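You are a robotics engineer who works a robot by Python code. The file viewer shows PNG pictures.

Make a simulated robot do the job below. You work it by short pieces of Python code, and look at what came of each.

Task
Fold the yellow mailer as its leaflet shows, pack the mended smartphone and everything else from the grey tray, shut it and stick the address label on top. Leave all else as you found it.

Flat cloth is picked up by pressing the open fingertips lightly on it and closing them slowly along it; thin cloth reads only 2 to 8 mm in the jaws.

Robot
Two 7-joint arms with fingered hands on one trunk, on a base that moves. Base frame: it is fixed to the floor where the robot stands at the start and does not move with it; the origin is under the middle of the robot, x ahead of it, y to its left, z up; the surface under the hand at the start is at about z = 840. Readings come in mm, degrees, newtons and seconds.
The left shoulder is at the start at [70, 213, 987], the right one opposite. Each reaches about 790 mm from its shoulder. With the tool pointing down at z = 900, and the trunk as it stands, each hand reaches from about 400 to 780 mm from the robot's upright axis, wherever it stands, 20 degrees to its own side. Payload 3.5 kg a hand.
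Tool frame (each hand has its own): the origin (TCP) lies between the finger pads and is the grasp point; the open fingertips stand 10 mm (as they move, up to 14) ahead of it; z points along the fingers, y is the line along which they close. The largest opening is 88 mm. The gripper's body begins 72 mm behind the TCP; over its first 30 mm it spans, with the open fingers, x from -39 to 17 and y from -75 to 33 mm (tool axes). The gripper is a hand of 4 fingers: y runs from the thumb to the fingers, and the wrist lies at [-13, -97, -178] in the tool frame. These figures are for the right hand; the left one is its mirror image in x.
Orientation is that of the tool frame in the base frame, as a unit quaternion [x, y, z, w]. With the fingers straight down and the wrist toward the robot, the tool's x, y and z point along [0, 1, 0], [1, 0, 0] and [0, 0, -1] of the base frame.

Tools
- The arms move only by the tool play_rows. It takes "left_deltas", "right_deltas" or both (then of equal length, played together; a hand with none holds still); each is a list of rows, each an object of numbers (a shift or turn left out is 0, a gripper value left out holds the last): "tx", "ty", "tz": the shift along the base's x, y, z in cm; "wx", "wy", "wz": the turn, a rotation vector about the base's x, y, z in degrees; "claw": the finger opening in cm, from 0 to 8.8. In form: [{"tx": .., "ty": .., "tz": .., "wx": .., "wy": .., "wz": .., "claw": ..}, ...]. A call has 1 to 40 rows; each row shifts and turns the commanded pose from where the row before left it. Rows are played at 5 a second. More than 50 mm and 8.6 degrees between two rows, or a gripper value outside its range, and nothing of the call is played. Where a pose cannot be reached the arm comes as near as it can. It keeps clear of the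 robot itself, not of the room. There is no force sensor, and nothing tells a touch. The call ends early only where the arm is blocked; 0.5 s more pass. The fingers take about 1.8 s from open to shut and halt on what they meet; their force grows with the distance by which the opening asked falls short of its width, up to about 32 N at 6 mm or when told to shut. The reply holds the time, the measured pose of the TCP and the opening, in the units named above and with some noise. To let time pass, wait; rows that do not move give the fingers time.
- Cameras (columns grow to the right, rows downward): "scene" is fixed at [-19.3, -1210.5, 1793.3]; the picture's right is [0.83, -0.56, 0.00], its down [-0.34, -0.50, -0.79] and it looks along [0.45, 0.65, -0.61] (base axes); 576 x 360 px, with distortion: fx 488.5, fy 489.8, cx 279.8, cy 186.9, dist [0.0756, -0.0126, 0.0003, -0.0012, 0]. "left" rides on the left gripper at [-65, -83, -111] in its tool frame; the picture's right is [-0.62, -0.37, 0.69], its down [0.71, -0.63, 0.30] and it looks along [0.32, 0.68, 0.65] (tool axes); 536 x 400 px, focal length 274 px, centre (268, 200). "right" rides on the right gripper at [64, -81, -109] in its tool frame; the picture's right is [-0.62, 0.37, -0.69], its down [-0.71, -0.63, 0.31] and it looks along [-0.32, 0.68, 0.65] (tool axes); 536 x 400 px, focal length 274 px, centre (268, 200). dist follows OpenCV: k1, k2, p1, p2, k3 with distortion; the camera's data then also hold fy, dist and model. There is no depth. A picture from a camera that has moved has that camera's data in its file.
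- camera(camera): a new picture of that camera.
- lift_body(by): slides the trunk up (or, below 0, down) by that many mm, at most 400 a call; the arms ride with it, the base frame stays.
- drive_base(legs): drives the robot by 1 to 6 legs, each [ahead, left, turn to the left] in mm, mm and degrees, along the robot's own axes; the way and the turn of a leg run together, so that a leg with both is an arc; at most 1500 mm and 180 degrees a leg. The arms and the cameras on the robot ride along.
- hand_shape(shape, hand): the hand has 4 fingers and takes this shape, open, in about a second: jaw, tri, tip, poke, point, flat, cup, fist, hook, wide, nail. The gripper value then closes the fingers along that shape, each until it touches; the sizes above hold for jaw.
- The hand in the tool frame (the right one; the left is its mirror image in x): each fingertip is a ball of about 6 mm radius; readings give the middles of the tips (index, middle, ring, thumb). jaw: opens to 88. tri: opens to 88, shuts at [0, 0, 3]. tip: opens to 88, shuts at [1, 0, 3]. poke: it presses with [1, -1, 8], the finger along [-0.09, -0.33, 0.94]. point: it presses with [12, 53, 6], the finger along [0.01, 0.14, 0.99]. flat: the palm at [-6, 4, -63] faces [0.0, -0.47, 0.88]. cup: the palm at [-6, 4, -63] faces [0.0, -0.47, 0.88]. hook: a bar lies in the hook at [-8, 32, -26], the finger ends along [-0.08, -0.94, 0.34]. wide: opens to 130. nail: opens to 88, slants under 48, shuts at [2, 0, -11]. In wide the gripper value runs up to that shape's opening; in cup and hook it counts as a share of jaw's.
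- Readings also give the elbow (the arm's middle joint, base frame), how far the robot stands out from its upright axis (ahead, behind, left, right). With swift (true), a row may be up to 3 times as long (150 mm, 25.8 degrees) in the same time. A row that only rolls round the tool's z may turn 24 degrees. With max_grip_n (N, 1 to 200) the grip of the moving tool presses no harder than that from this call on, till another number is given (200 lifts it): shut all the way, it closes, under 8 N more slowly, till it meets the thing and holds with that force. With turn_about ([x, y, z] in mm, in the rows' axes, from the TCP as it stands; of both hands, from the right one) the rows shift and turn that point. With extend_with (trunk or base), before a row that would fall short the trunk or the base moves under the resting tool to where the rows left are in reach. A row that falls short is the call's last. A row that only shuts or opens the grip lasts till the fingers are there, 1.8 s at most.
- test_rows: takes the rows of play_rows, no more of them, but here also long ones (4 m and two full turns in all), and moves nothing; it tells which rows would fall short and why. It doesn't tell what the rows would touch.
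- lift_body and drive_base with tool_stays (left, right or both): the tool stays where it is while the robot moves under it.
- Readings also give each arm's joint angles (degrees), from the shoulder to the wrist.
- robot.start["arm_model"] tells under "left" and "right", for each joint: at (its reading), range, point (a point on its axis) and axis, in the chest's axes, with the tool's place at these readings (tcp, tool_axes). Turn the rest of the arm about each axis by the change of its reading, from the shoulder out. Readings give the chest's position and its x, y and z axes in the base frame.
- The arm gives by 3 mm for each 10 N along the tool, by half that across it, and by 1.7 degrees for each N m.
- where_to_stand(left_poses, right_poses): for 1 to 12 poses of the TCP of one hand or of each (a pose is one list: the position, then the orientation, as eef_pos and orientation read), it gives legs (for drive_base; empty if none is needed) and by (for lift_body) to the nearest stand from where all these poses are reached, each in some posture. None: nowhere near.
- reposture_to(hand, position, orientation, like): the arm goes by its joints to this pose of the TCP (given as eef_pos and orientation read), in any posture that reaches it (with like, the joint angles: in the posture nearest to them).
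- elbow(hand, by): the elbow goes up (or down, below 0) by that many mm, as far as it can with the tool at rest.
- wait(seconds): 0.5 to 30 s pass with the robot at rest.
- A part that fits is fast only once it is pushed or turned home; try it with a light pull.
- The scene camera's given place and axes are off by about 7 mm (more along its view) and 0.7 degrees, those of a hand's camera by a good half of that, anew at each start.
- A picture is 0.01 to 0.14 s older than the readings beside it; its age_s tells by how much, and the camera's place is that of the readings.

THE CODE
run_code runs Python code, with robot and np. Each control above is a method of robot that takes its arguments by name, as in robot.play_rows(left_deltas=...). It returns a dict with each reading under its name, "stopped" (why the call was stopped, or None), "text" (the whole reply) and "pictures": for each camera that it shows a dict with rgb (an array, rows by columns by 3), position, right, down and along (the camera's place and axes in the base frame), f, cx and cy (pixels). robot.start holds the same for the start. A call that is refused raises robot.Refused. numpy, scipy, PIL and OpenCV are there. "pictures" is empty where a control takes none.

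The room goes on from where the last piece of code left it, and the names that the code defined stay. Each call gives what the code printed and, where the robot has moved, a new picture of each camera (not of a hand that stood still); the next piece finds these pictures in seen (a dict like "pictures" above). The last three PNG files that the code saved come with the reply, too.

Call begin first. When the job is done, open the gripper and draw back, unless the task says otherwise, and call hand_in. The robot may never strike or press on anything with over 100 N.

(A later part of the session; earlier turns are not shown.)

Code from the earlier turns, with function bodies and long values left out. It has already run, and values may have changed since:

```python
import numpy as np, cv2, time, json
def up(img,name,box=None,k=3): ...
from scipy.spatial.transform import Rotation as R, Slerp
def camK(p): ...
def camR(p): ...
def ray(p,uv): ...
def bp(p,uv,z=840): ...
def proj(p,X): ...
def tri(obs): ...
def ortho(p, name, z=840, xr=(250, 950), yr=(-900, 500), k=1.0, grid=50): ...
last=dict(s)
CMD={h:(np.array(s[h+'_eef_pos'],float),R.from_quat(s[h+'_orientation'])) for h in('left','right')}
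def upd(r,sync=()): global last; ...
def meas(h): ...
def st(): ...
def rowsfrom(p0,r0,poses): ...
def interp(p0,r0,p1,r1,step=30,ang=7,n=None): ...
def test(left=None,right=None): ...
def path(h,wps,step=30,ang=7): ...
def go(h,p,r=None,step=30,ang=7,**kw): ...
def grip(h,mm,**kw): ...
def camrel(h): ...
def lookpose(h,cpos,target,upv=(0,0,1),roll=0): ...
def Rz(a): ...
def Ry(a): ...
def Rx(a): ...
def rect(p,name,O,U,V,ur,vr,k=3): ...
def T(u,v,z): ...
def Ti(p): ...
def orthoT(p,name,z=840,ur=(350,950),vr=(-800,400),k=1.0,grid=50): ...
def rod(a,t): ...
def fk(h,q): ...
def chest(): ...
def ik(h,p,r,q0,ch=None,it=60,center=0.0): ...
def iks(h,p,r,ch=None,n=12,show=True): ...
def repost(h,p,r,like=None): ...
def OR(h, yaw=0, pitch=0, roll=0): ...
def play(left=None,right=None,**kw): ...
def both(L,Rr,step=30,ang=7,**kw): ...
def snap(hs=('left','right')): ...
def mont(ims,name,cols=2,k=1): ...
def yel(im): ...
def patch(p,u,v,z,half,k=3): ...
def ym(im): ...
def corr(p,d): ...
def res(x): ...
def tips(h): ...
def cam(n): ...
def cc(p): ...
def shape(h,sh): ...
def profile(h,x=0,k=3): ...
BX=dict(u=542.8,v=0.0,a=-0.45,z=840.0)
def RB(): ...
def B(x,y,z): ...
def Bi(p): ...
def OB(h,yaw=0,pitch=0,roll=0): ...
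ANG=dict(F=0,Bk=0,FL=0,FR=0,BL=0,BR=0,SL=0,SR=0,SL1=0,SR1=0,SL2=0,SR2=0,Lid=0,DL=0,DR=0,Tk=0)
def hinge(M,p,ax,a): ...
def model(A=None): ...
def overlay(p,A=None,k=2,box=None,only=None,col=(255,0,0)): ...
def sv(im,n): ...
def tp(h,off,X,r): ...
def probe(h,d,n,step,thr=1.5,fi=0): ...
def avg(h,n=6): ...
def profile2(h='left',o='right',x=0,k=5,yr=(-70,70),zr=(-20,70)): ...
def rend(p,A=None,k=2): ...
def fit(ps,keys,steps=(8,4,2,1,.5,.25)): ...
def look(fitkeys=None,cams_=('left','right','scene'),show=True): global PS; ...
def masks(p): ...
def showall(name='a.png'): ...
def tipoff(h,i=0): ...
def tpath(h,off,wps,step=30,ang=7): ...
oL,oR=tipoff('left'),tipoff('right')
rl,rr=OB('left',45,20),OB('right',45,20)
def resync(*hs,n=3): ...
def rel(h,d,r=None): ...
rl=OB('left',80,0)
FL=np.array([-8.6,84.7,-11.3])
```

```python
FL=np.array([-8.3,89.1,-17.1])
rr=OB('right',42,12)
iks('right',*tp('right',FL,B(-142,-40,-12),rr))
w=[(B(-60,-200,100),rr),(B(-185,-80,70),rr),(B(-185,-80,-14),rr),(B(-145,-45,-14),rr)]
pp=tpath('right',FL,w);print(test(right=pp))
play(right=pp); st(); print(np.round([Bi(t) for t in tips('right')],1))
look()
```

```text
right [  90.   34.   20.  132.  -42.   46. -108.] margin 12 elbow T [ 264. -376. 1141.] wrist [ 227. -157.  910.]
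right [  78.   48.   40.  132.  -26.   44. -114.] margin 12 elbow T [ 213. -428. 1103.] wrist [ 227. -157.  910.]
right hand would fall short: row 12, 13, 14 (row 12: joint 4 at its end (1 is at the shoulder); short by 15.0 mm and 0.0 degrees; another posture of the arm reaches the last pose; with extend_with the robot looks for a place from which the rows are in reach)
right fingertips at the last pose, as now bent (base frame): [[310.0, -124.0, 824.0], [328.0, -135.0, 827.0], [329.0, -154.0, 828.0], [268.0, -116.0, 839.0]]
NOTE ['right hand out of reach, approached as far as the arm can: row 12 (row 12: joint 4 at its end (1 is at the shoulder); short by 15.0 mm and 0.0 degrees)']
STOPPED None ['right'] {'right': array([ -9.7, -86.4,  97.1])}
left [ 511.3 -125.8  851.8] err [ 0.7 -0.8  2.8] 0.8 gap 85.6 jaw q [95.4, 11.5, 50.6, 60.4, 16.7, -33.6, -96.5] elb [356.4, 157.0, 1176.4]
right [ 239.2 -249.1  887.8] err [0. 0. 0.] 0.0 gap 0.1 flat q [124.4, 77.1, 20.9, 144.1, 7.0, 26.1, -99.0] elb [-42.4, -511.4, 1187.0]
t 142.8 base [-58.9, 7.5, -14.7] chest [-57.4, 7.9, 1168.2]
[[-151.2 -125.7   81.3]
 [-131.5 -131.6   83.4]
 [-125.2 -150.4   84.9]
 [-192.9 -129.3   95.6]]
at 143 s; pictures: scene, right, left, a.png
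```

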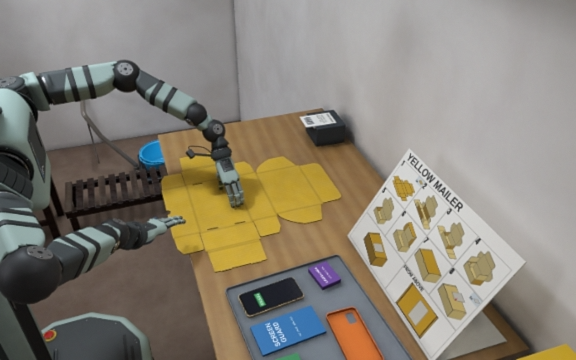

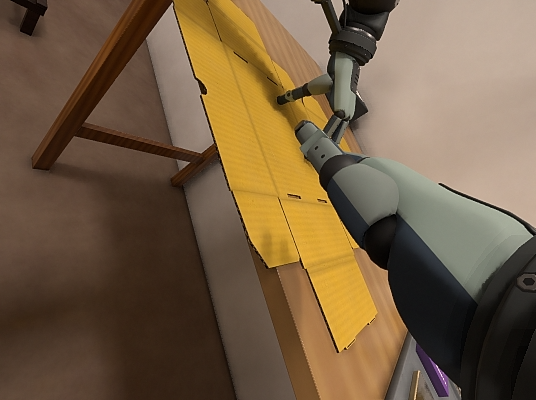

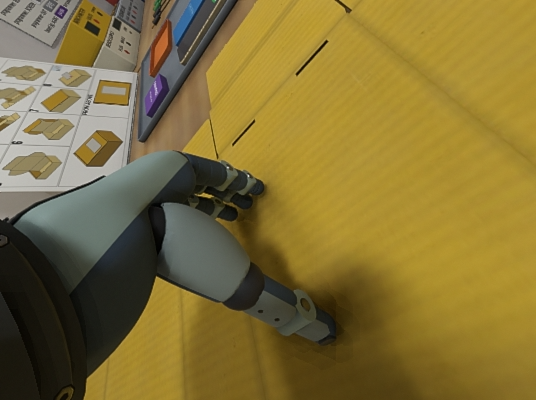

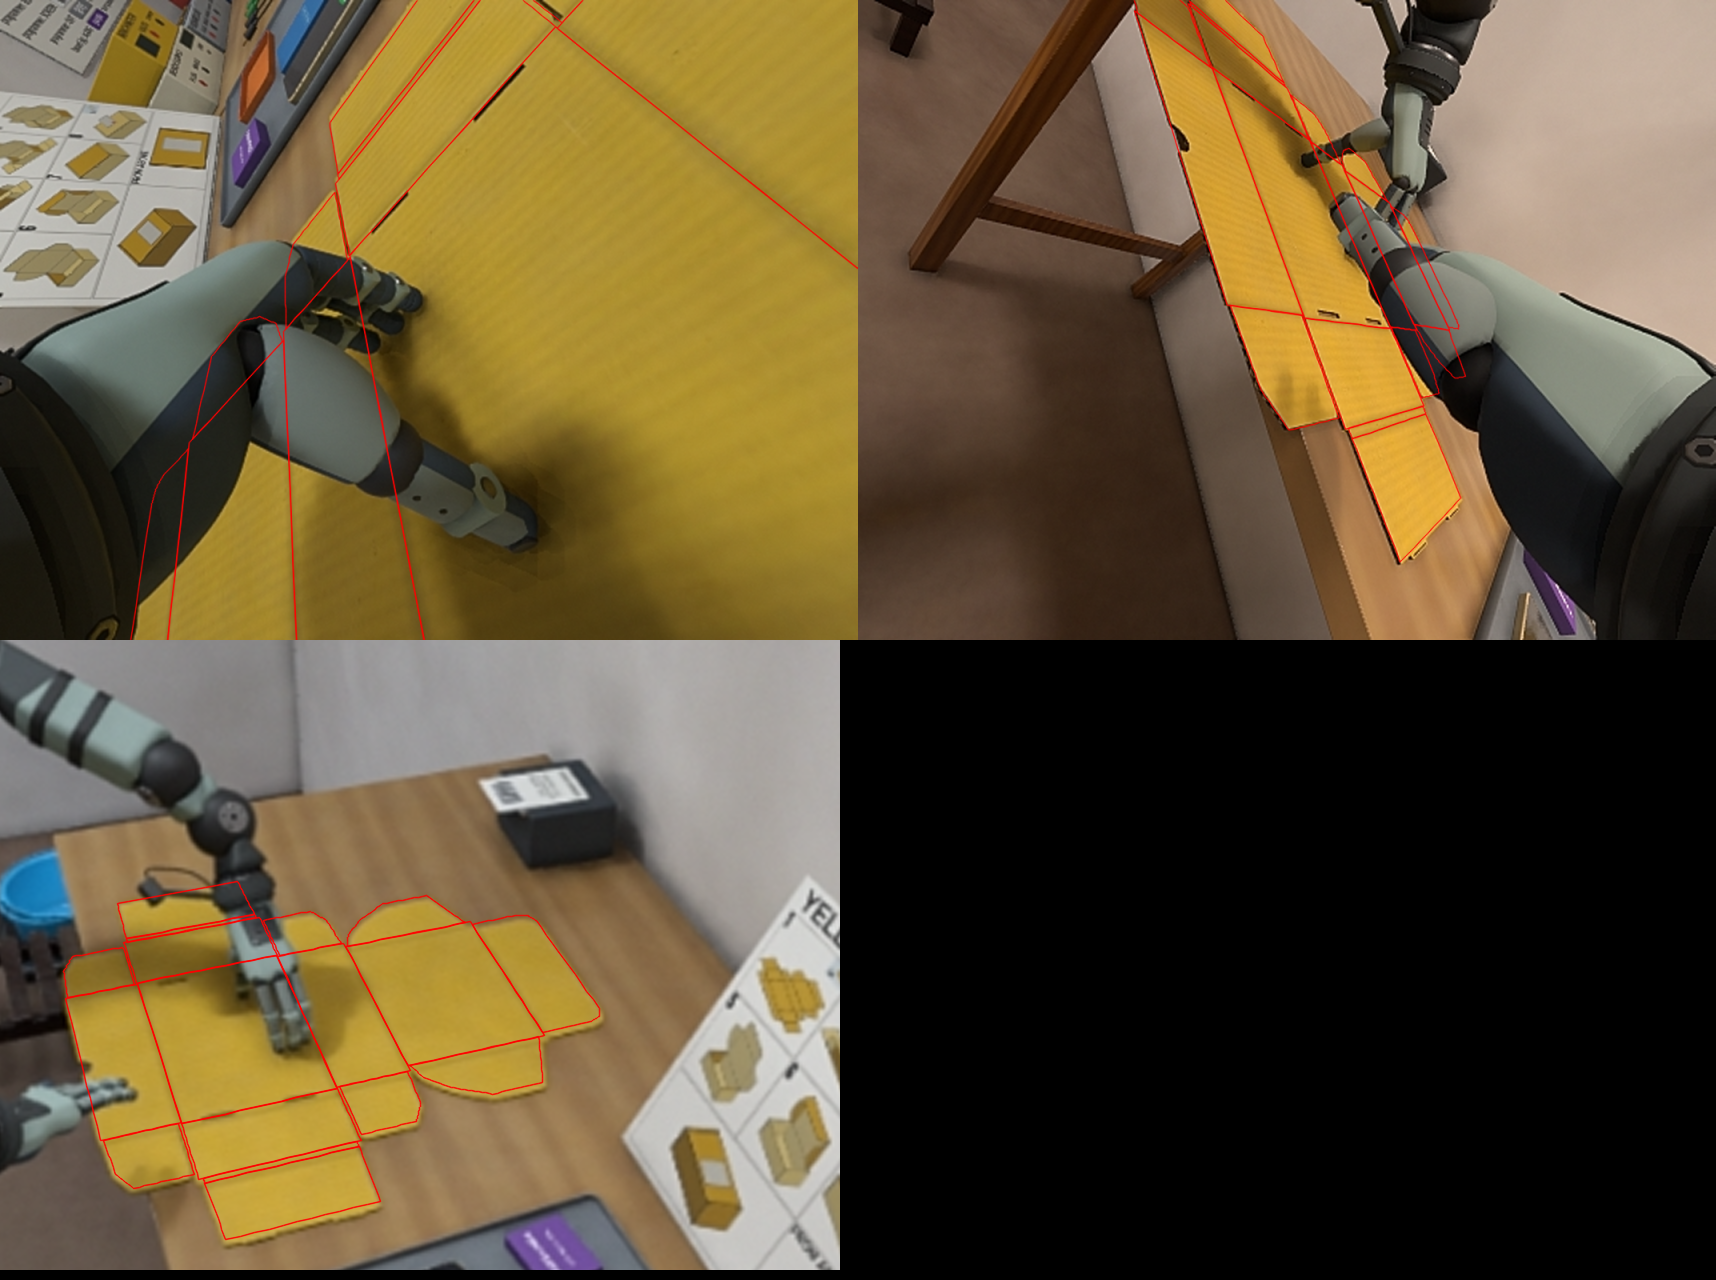

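```python
_play=play
def play(left=None,right=None,check=True,**kw):
    if check:
        seq={h:list(q) for h,q in(('left',left),('right',right)) if q is not None}
        n=max(len(q) for q in seq.values())
        for h,q in seq.items():
            while len(q)<n: q.append((q[-1][0],q[-1][1]))
        k=int(np.ceil(n/40))
        t=test(**{h:(q if k==1 else q[k-1::k][:39]+[q[-1]]) for h,q in seq.items()})
        if 'short' in t:
            raise RuntimeError('NOT PLAYED: '+t)
    ok=_play(left,right,**kw)
    if not ok: raise RuntimeError('stopped')
    return ok
r=robot.drive_base(legs=[[-55,0,0]],tool_stays='left'); upd(r,('right',)); st()
w=[(B(-185,-85,60),rr),(B(-185,-80,-14),rr),(B(-145,-45,-14),rr)]
play(right=tpath('right',FL,w)); st(); print(np.round([Bi(t) for t in tips('right')],1))
look(['u','v','a'])
```

```text
left [ 511.6 -126.2  851.9] err [ 1.  -1.2  2.9] 0.6 gap 85.6 jaw q [83.2, -4.7, 43.8, 17.1, 12.4, -57.8, -95.0] elb [277.2, 96.8, 1111.0]
right [ 187.4 -236.3  887.3] err [0. 0. 0.] 0.0 gap 0.1 flat q [122.0, 77.5, 22.9, 143.8, 7.0, 26.2, -99.6] elb [-98.1, -496.8, 1185.6]
t 144.7 base [-112.1, 24.8, -14.8] chest [-109.3, 21.0, 1171.2]
left [ 512.5 -127.6  852.7] err [ 1.9 -2.6  3.7] 0.9 gap 85.7 jaw q [83.6, -4.5, 44.2, 17.7, 12.6, -57.6, -95.2] elb [276.1, 95.7, 1117.1]
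right [ 248.3 -160.9  789.5] err [-0.6  1.8 -1.2] 0.4 gap 0.1 flat q [87.5, 43.3, 37.2, 124.4, -17.0, 38.3, -97.9] elb [70.8, -442.7, 1136.7]
t 146.6 base [-112.0, 24.8, -14.8] chest [-109.6, 21.6, 1168.1]
[[-165.8  -37.5  -17.7]
 [-146.1  -43.2  -15.5]
 [-140.6  -62.9  -14.6]
 [-207.5  -41.2   -3.2]]
fit 23713 -> 22425 {'u': 497.5, 'v': -6.5, 'a': -0.8}
at 147 s; pictures: scene, right, a.png
```

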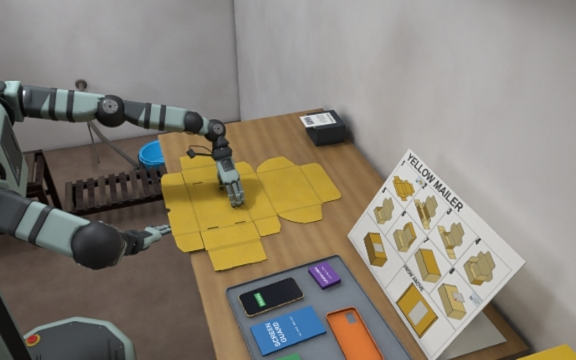

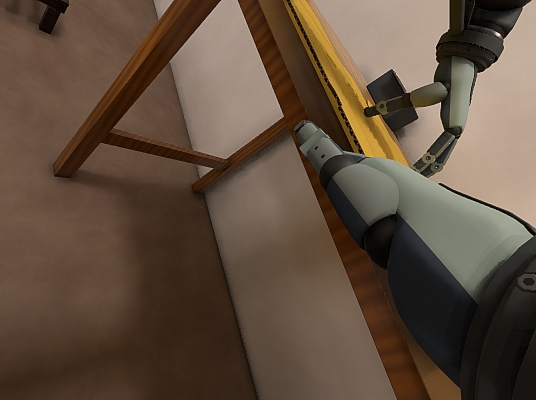

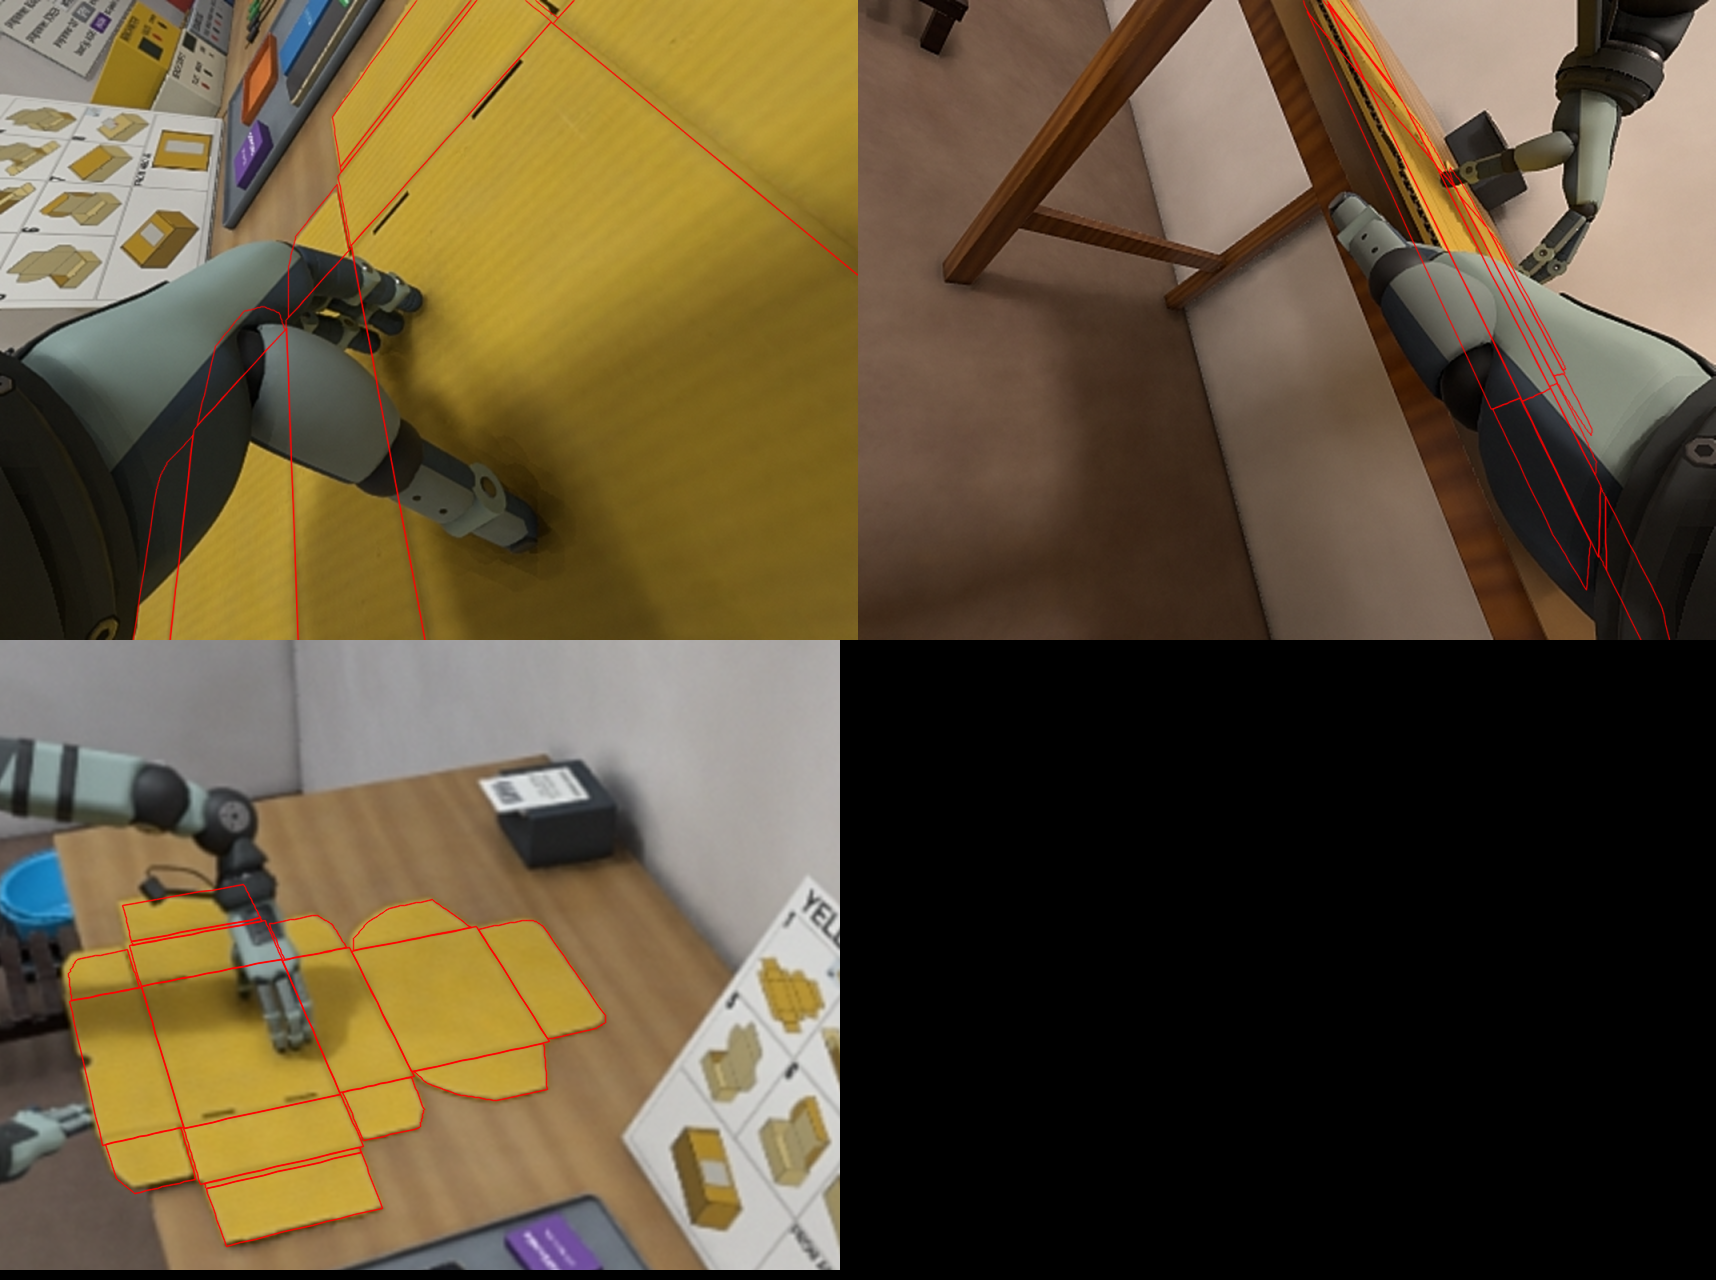

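```python
BX.update(u=495.5,v=1.5,a=-0.1)
RG=np.array([-26.6,81.9,-20.2])
def arcF(th,rho=60,y=-55,off=7.5):
    t=np.radians(th);return B(-77.2-rho*np.cos(t)-off*np.sin(t),y,2+rho*np.sin(t)-off*np.cos(t))
play(right=[tp('right',RG,arcF(t,y=-62),rr) for t in range(0,91,6)])
print(np.round([Bi(t) for t in tips('right')],1))
ANG['F']=90;look(); showall('b.png')
play(right=tpath('right',RG,[(B(-110,-62,62),rr),(B(-150,-75,70),rr)],step=10))
upd(robot.wait(seconds=1))
look(['F'])
```

```text
[[-116.5  -36.7   56.6]
 [ -95.4  -43.6   56.8]
 [ -91.5  -62.9   54.2]
 [-157.7  -41.3   70.3]]
fit 36555 -> 27526 {'F': 11.5}
at 155 s; pictures: scene, right, b.png, a.png
```

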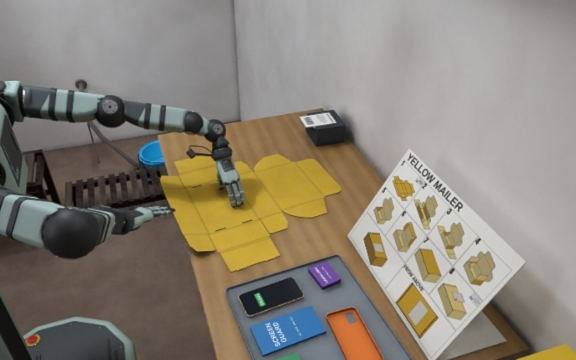

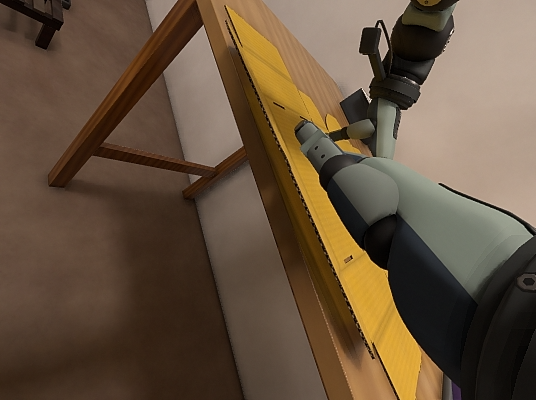

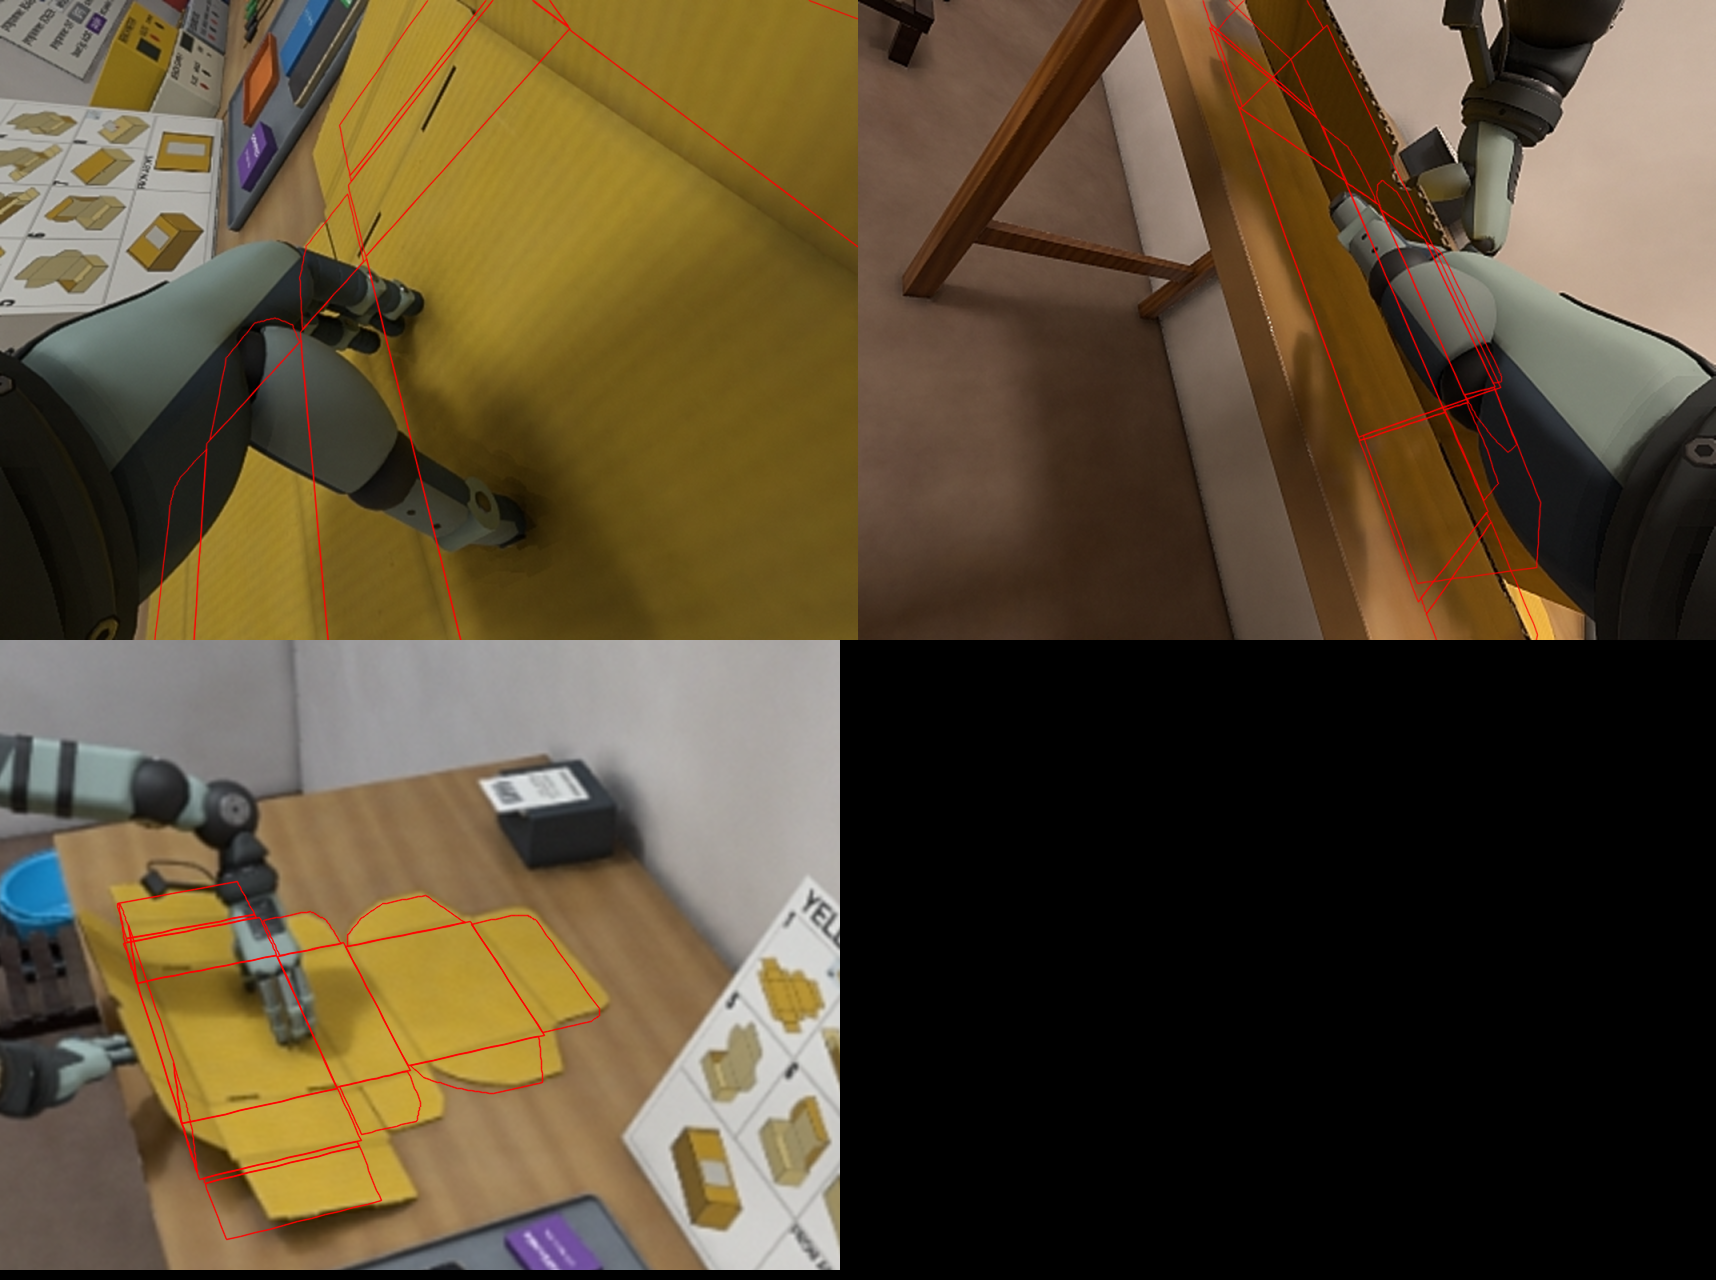

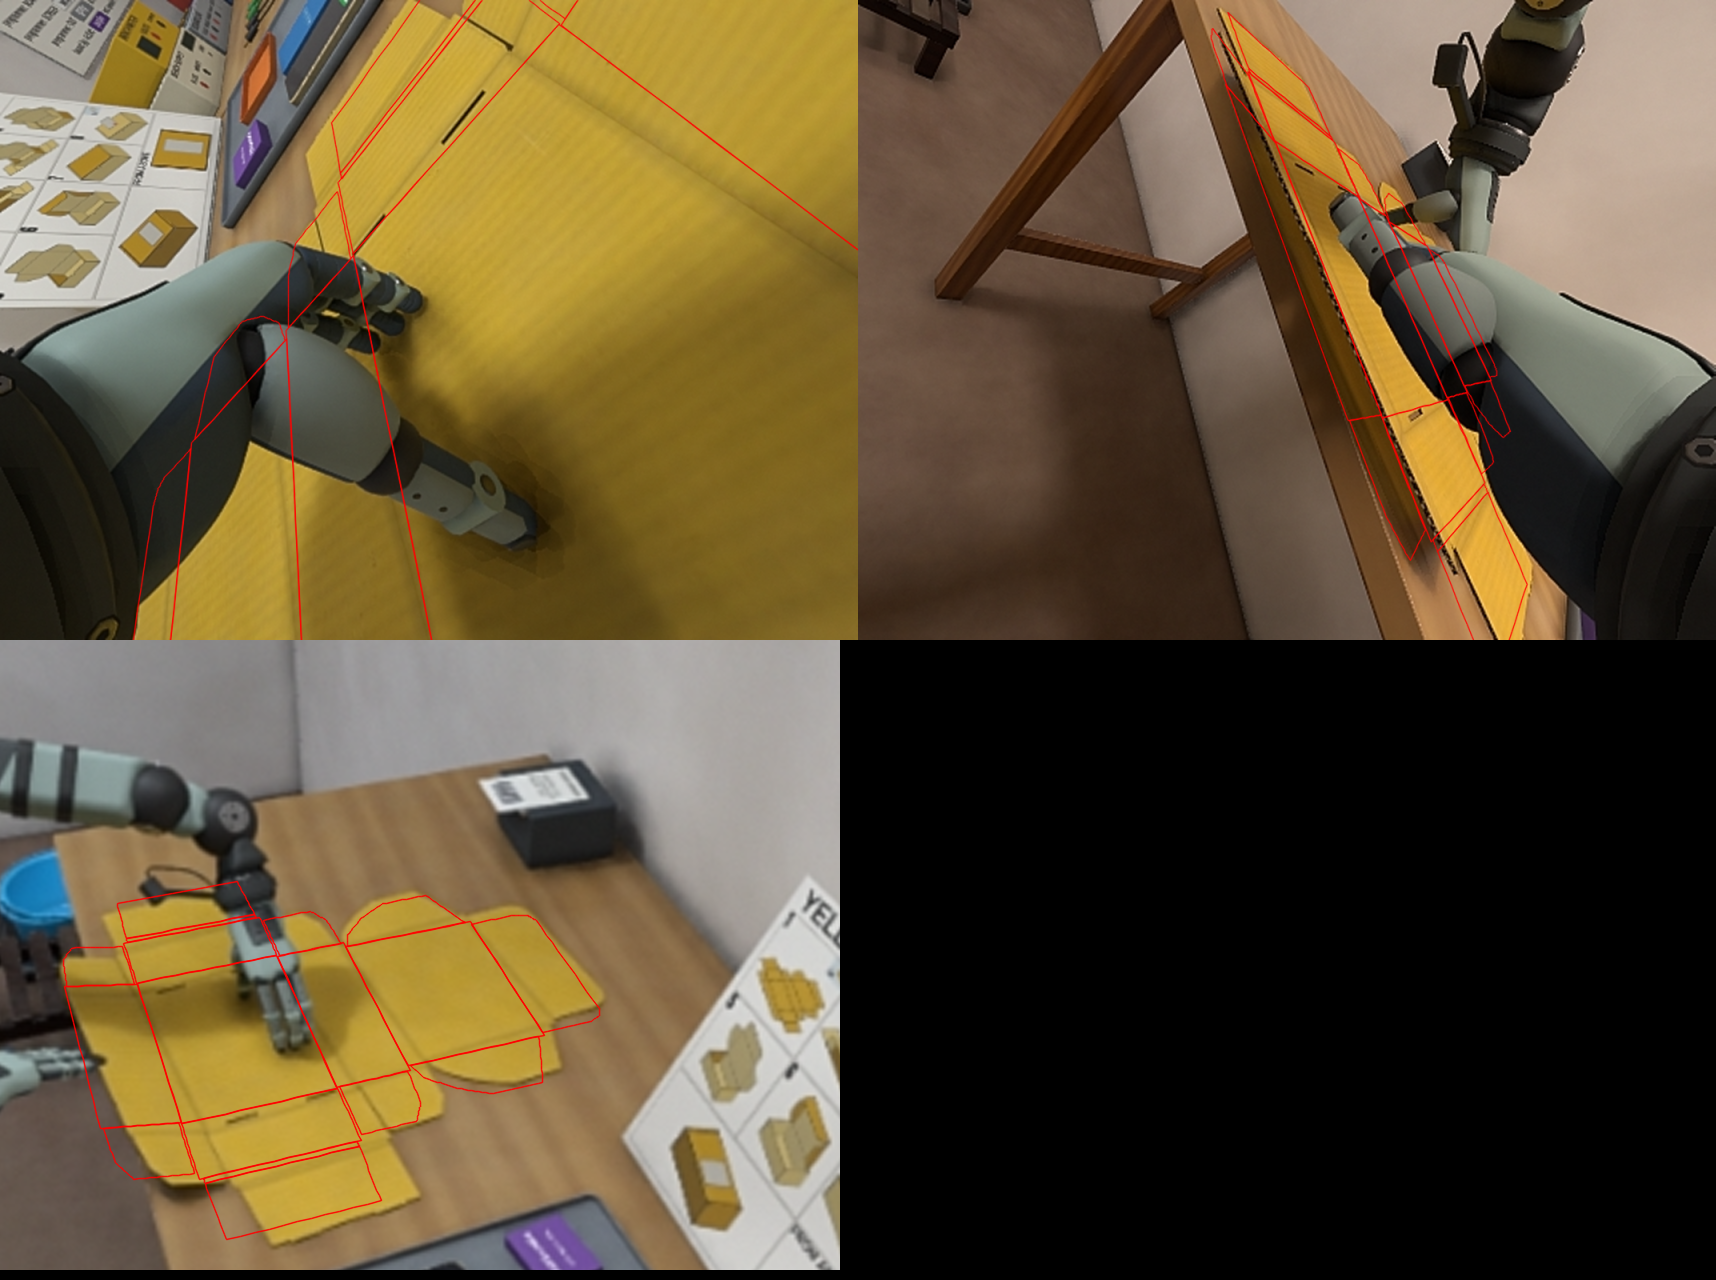

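```python
go('left',CMD['left'][0]+[0,0,30]);
shape('right','poke')
both([(T(470,170,1000),OR('left',60,-5))],[(T(330,-150,960),OR('right',42,12)),(T(450,-190,1000),OR('right',60,-5))])
resync('left','right')
BX['a']=6;ANG['F']=20
look(['u','v','a','F','Bk','Lid'])
```

```text
right poke [[1.0, 4.3, 3.7], [-7.9, -1.8, -34.9], [-21.3, -6.2, -41.4], [10.3, 2.4, -30.6]] 0.1
resync left [ 0.5 -2.5  1.9] 0.86
resync right [-0.9  1.6 -0.9] 0.21
fit 27030 -> 14299 {'u': 503.5, 'v': -5.0, 'a': 5.7, 'F': 20.0, 'Bk': 0.0, 'Lid': -1.0}
at 162 s; pictures: scene, right, left, a.png
```

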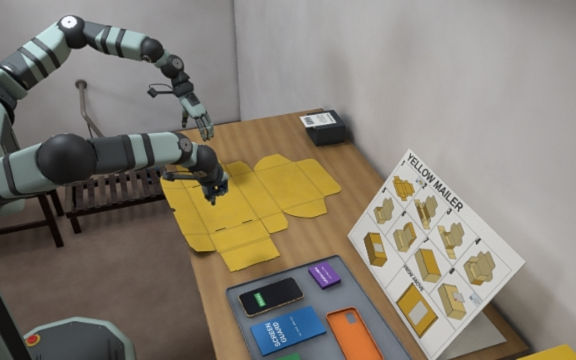

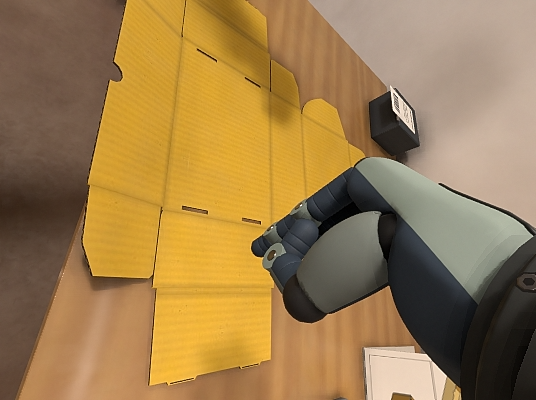

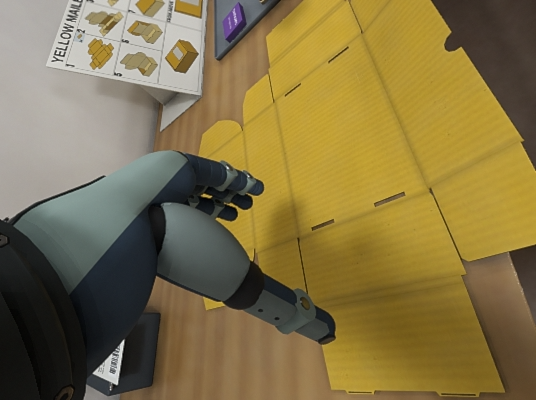

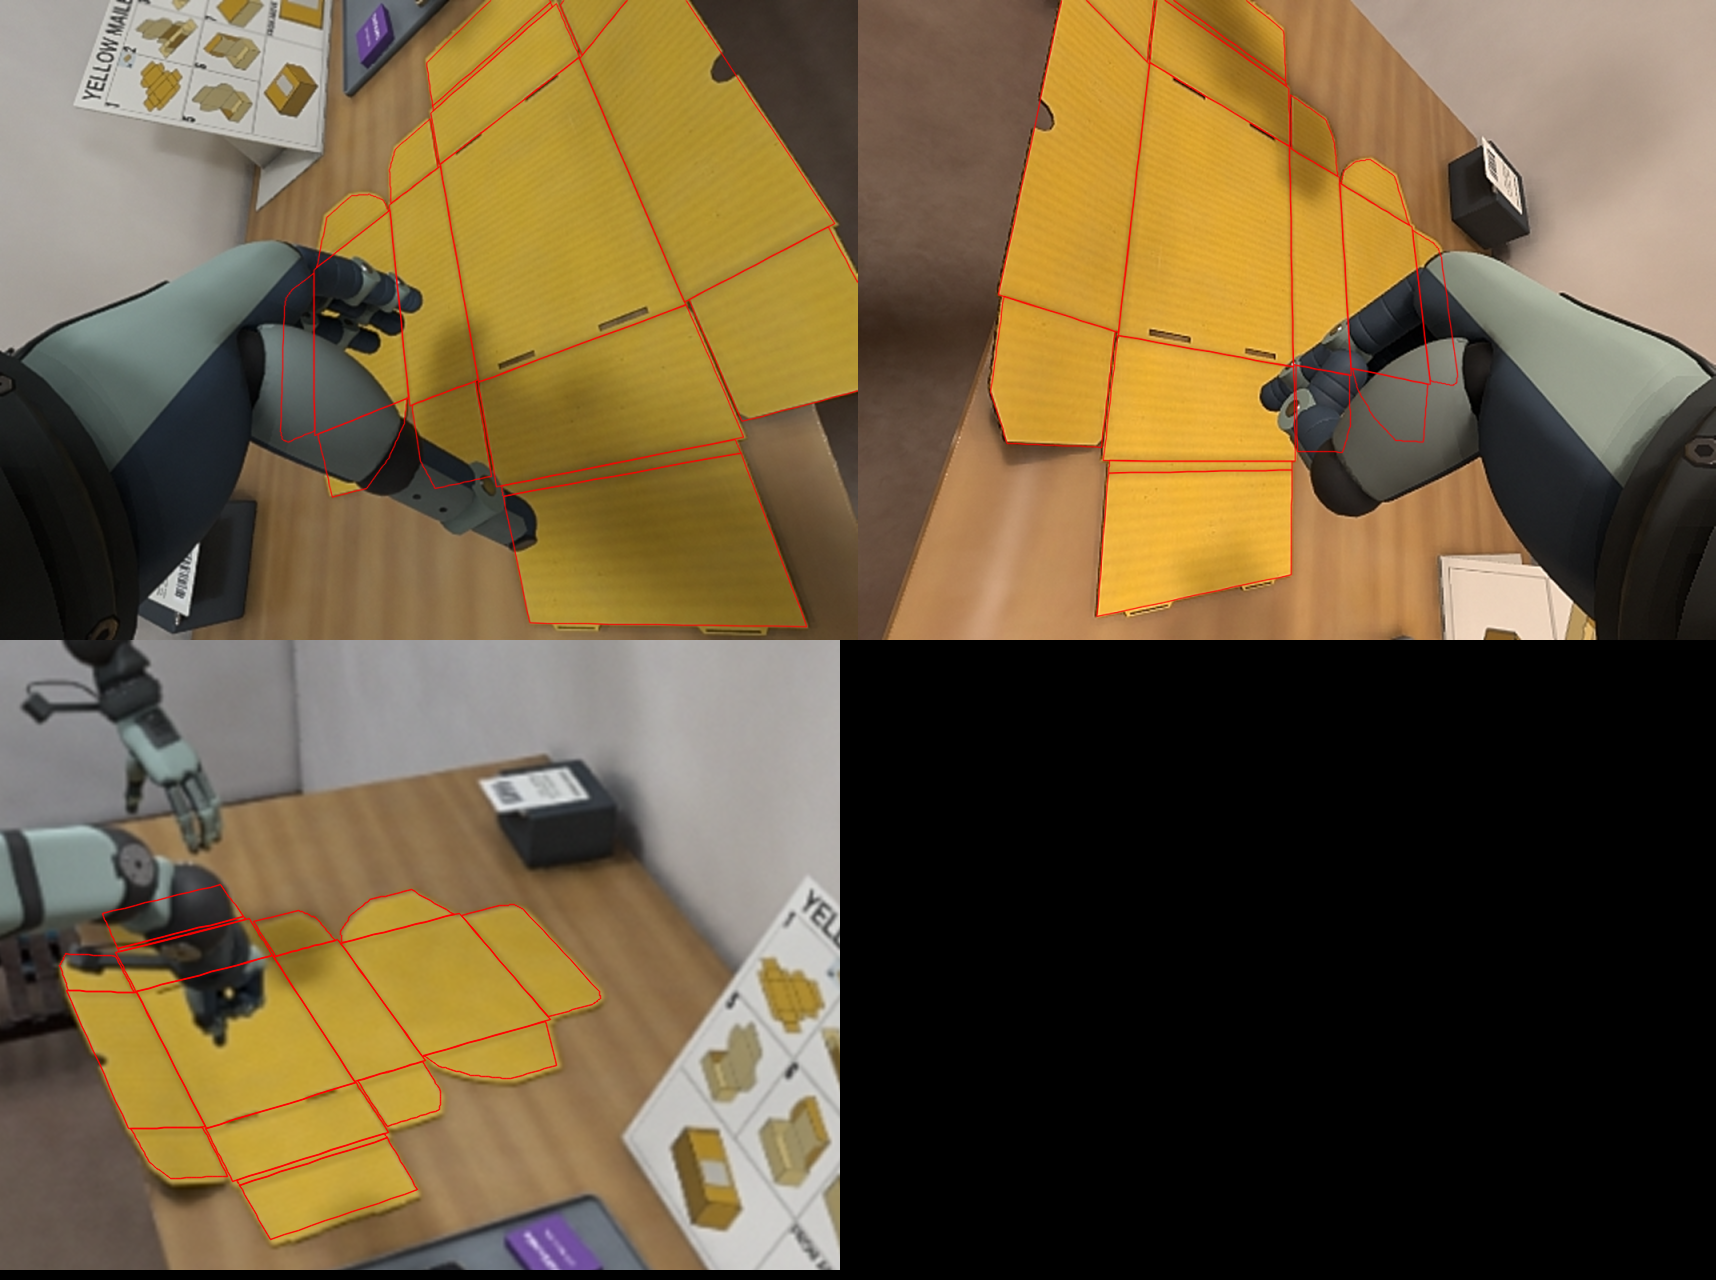

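```python
ANG.update(Lid=0,Bk=0)
r=robot.drive_base(legs=[[25,0,0]]); upd(r,('left','right'))
shape('left','poke');shape('right','flat');resync('left','right')
oL=np.array([-2,0,3.])
rl=OB('left',60,5)
play(left=tpath('left',oL,[(B(0,-20,90),rl),(B(0,-20,16),rl)]))
play(left=tpath('left',oL,[(B(0,-20,3),rl)],step=3));print(Bi(tips('left')[0]),meas('left')[0]-CMD['left'][0],last['left_fingertips'])
rr=OB('right',38,10)
play(right=tpath('right',RG,[(B(-168,-75,70),rr),(B(-168,-60,11),rr),(B(-145,-30,11),rr)]));st()
print(np.round([Bi(t) for t in tips('right')],1))
look()
```

```text
left poke [[-0.9, 4.4, 3.9], [9.0, -2.1, -37.0], [21.5, -6.5, -41.4], [-9.2, -0.2, -30.9]] 0.0
right flat [[7.7, 77.0, -16.0], [-9.7, 82.9, -10.1], [-27.0, 74.4, -12.0], [38.2, 47.3, -39.4]] 80.8
resync left [-0.5  0.3 -0.9] 0.11
resync right [1.3 0.7 0. ] 0.0
[  1.14121959 -21.18518797   9.94908367] [ 2.10405214 -2.76940498  5.41141591] [[-2.6, -1.6, 1.3], [8.5, -3.1, -39.1], [21.0, -6.4, -45.3], [-4.9, -3.3, -33.8]]
left [ 484.9 -154.3  851.8] err [ 1.3 -0.4  5.8] 0.3 gap 0.0 poke q [92.4, 13.6, 58.9, 70.4, 19.3, -5.7, -78.5] elb [328.8, 169.6, 1167.8]
right [ 255.1 -155.8  815.9] err [-1.6 -0.8 -1. ] 0.3 gap 0.0 flat q [92.4, 43.7, 37.6, 130.6, -10.1, 40.9, -93.7] elb [94.4, -449.3, 1159.0]
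t 174.8 base [-86.1, 18.8, -14.6] chest [-87.1, 16.8, 1172.2]
[[-171.8   -4.1    5.7]
 [-151.5  -12.1    7.1]
 [-146.4  -31.9    9.8]
 [-214.7   -6.1   22.8]]
at 175 s; pictures: scene, right, left, a.png
```

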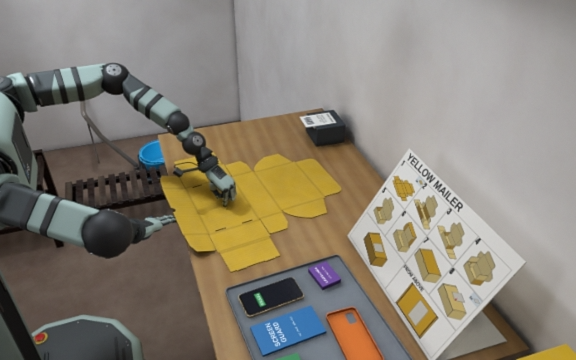

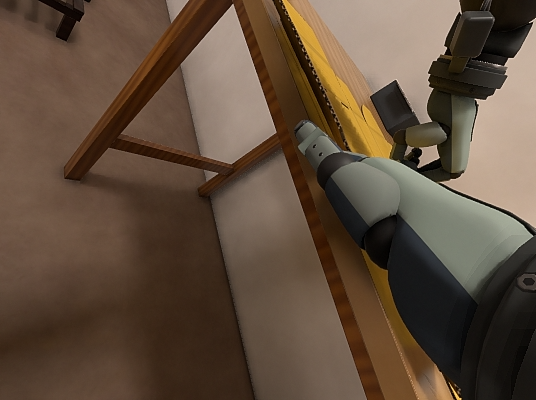

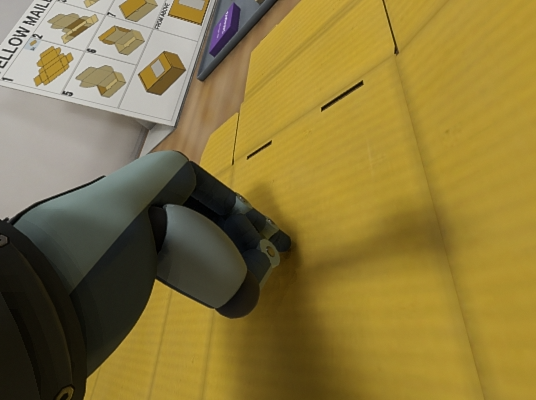

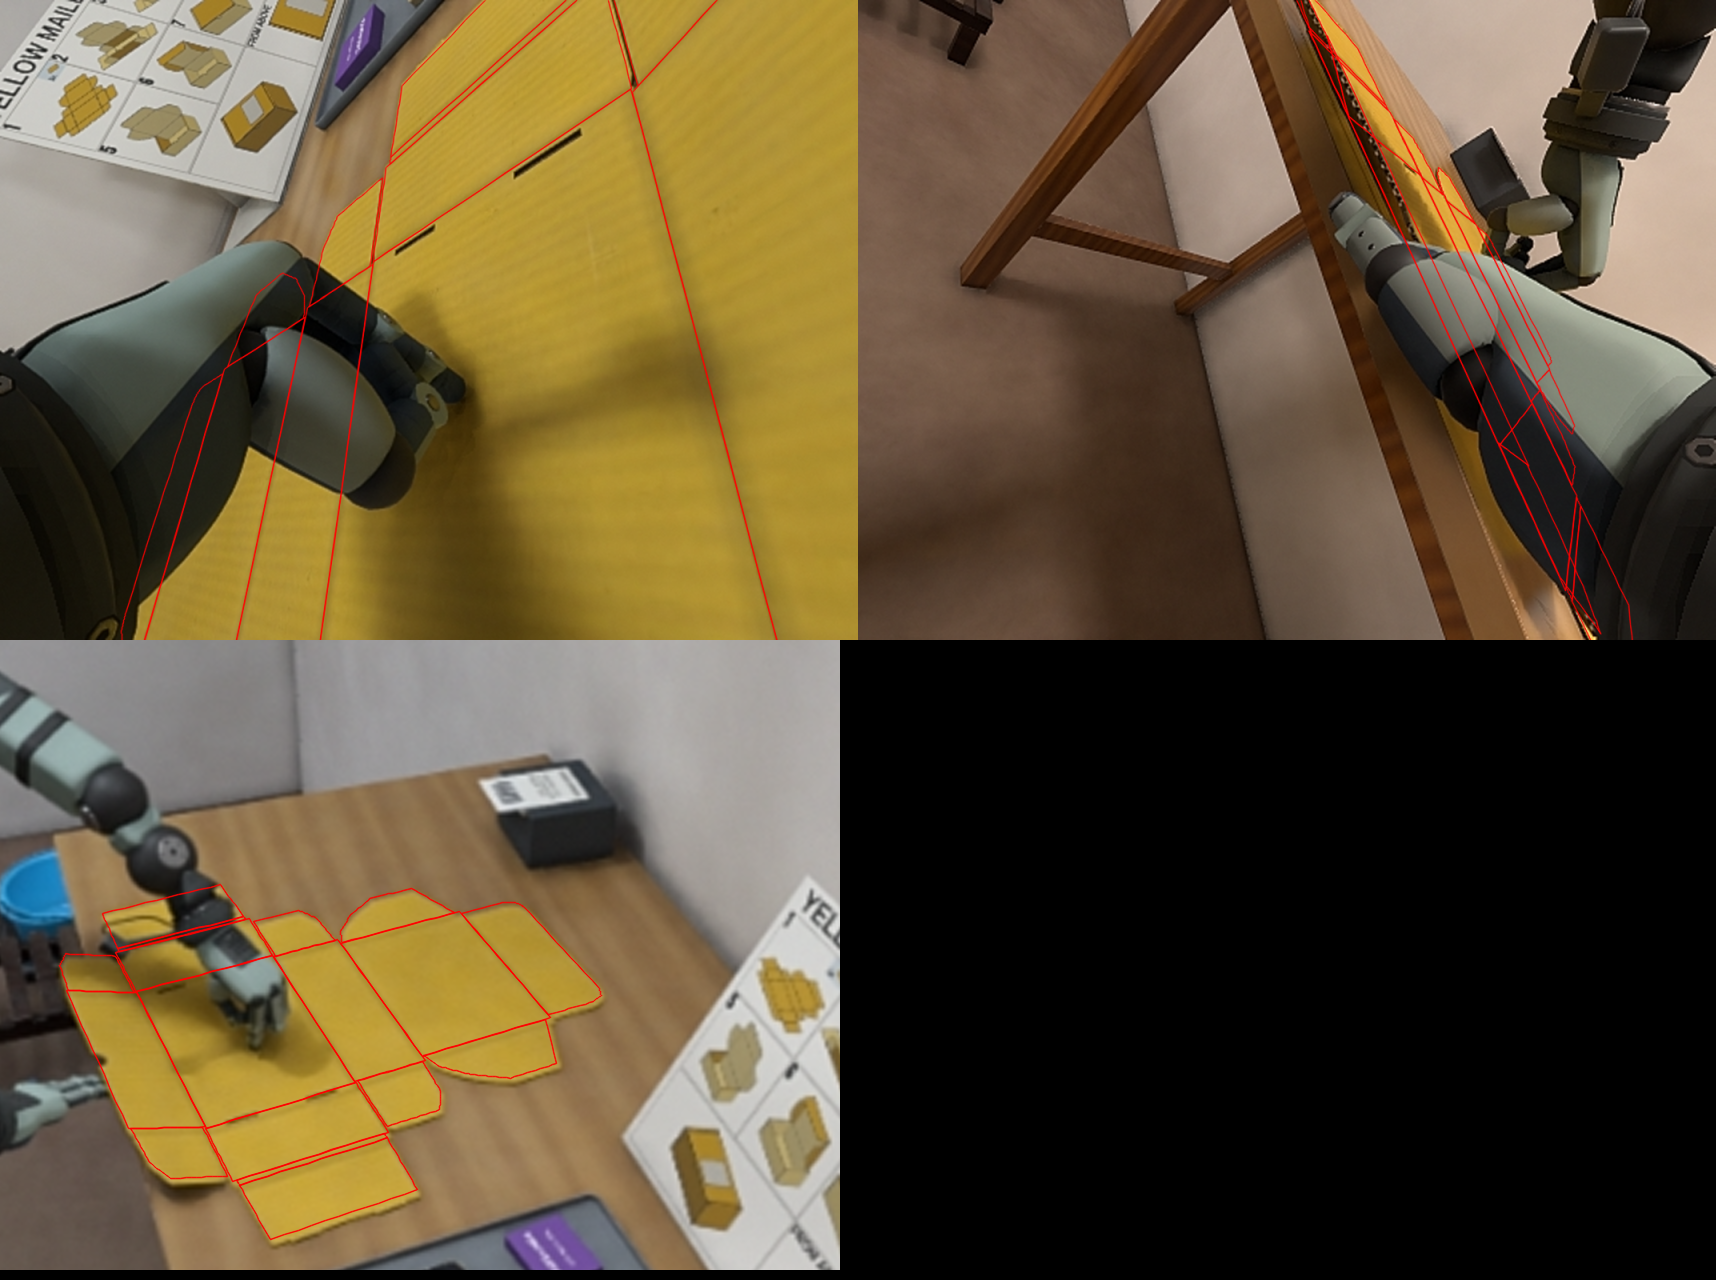

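```python
play(right=[tp('right',RG,arcF(t,rho=65,y=-30),rr) for t in range(20,91,5)])
print(np.round([Bi(t) for t in tips('right')],1),meas('right')[0]-CMD['right'][0],meas('left')[0]-CMD['left'][0])
ANG['F']=90;look()
```

```text
[[-111.8   -3.4   62.1]
 [ -91.4  -11.4   63.5]
 [ -83.3  -29.4   71.2]
 [-154.7   -5.6   79.2]] [-1.57069304 -0.42092972 -0.48509764] [ 2.60405214 -1.56940498  5.71141591]
at 178 s; pictures: scene, right, a.png
```

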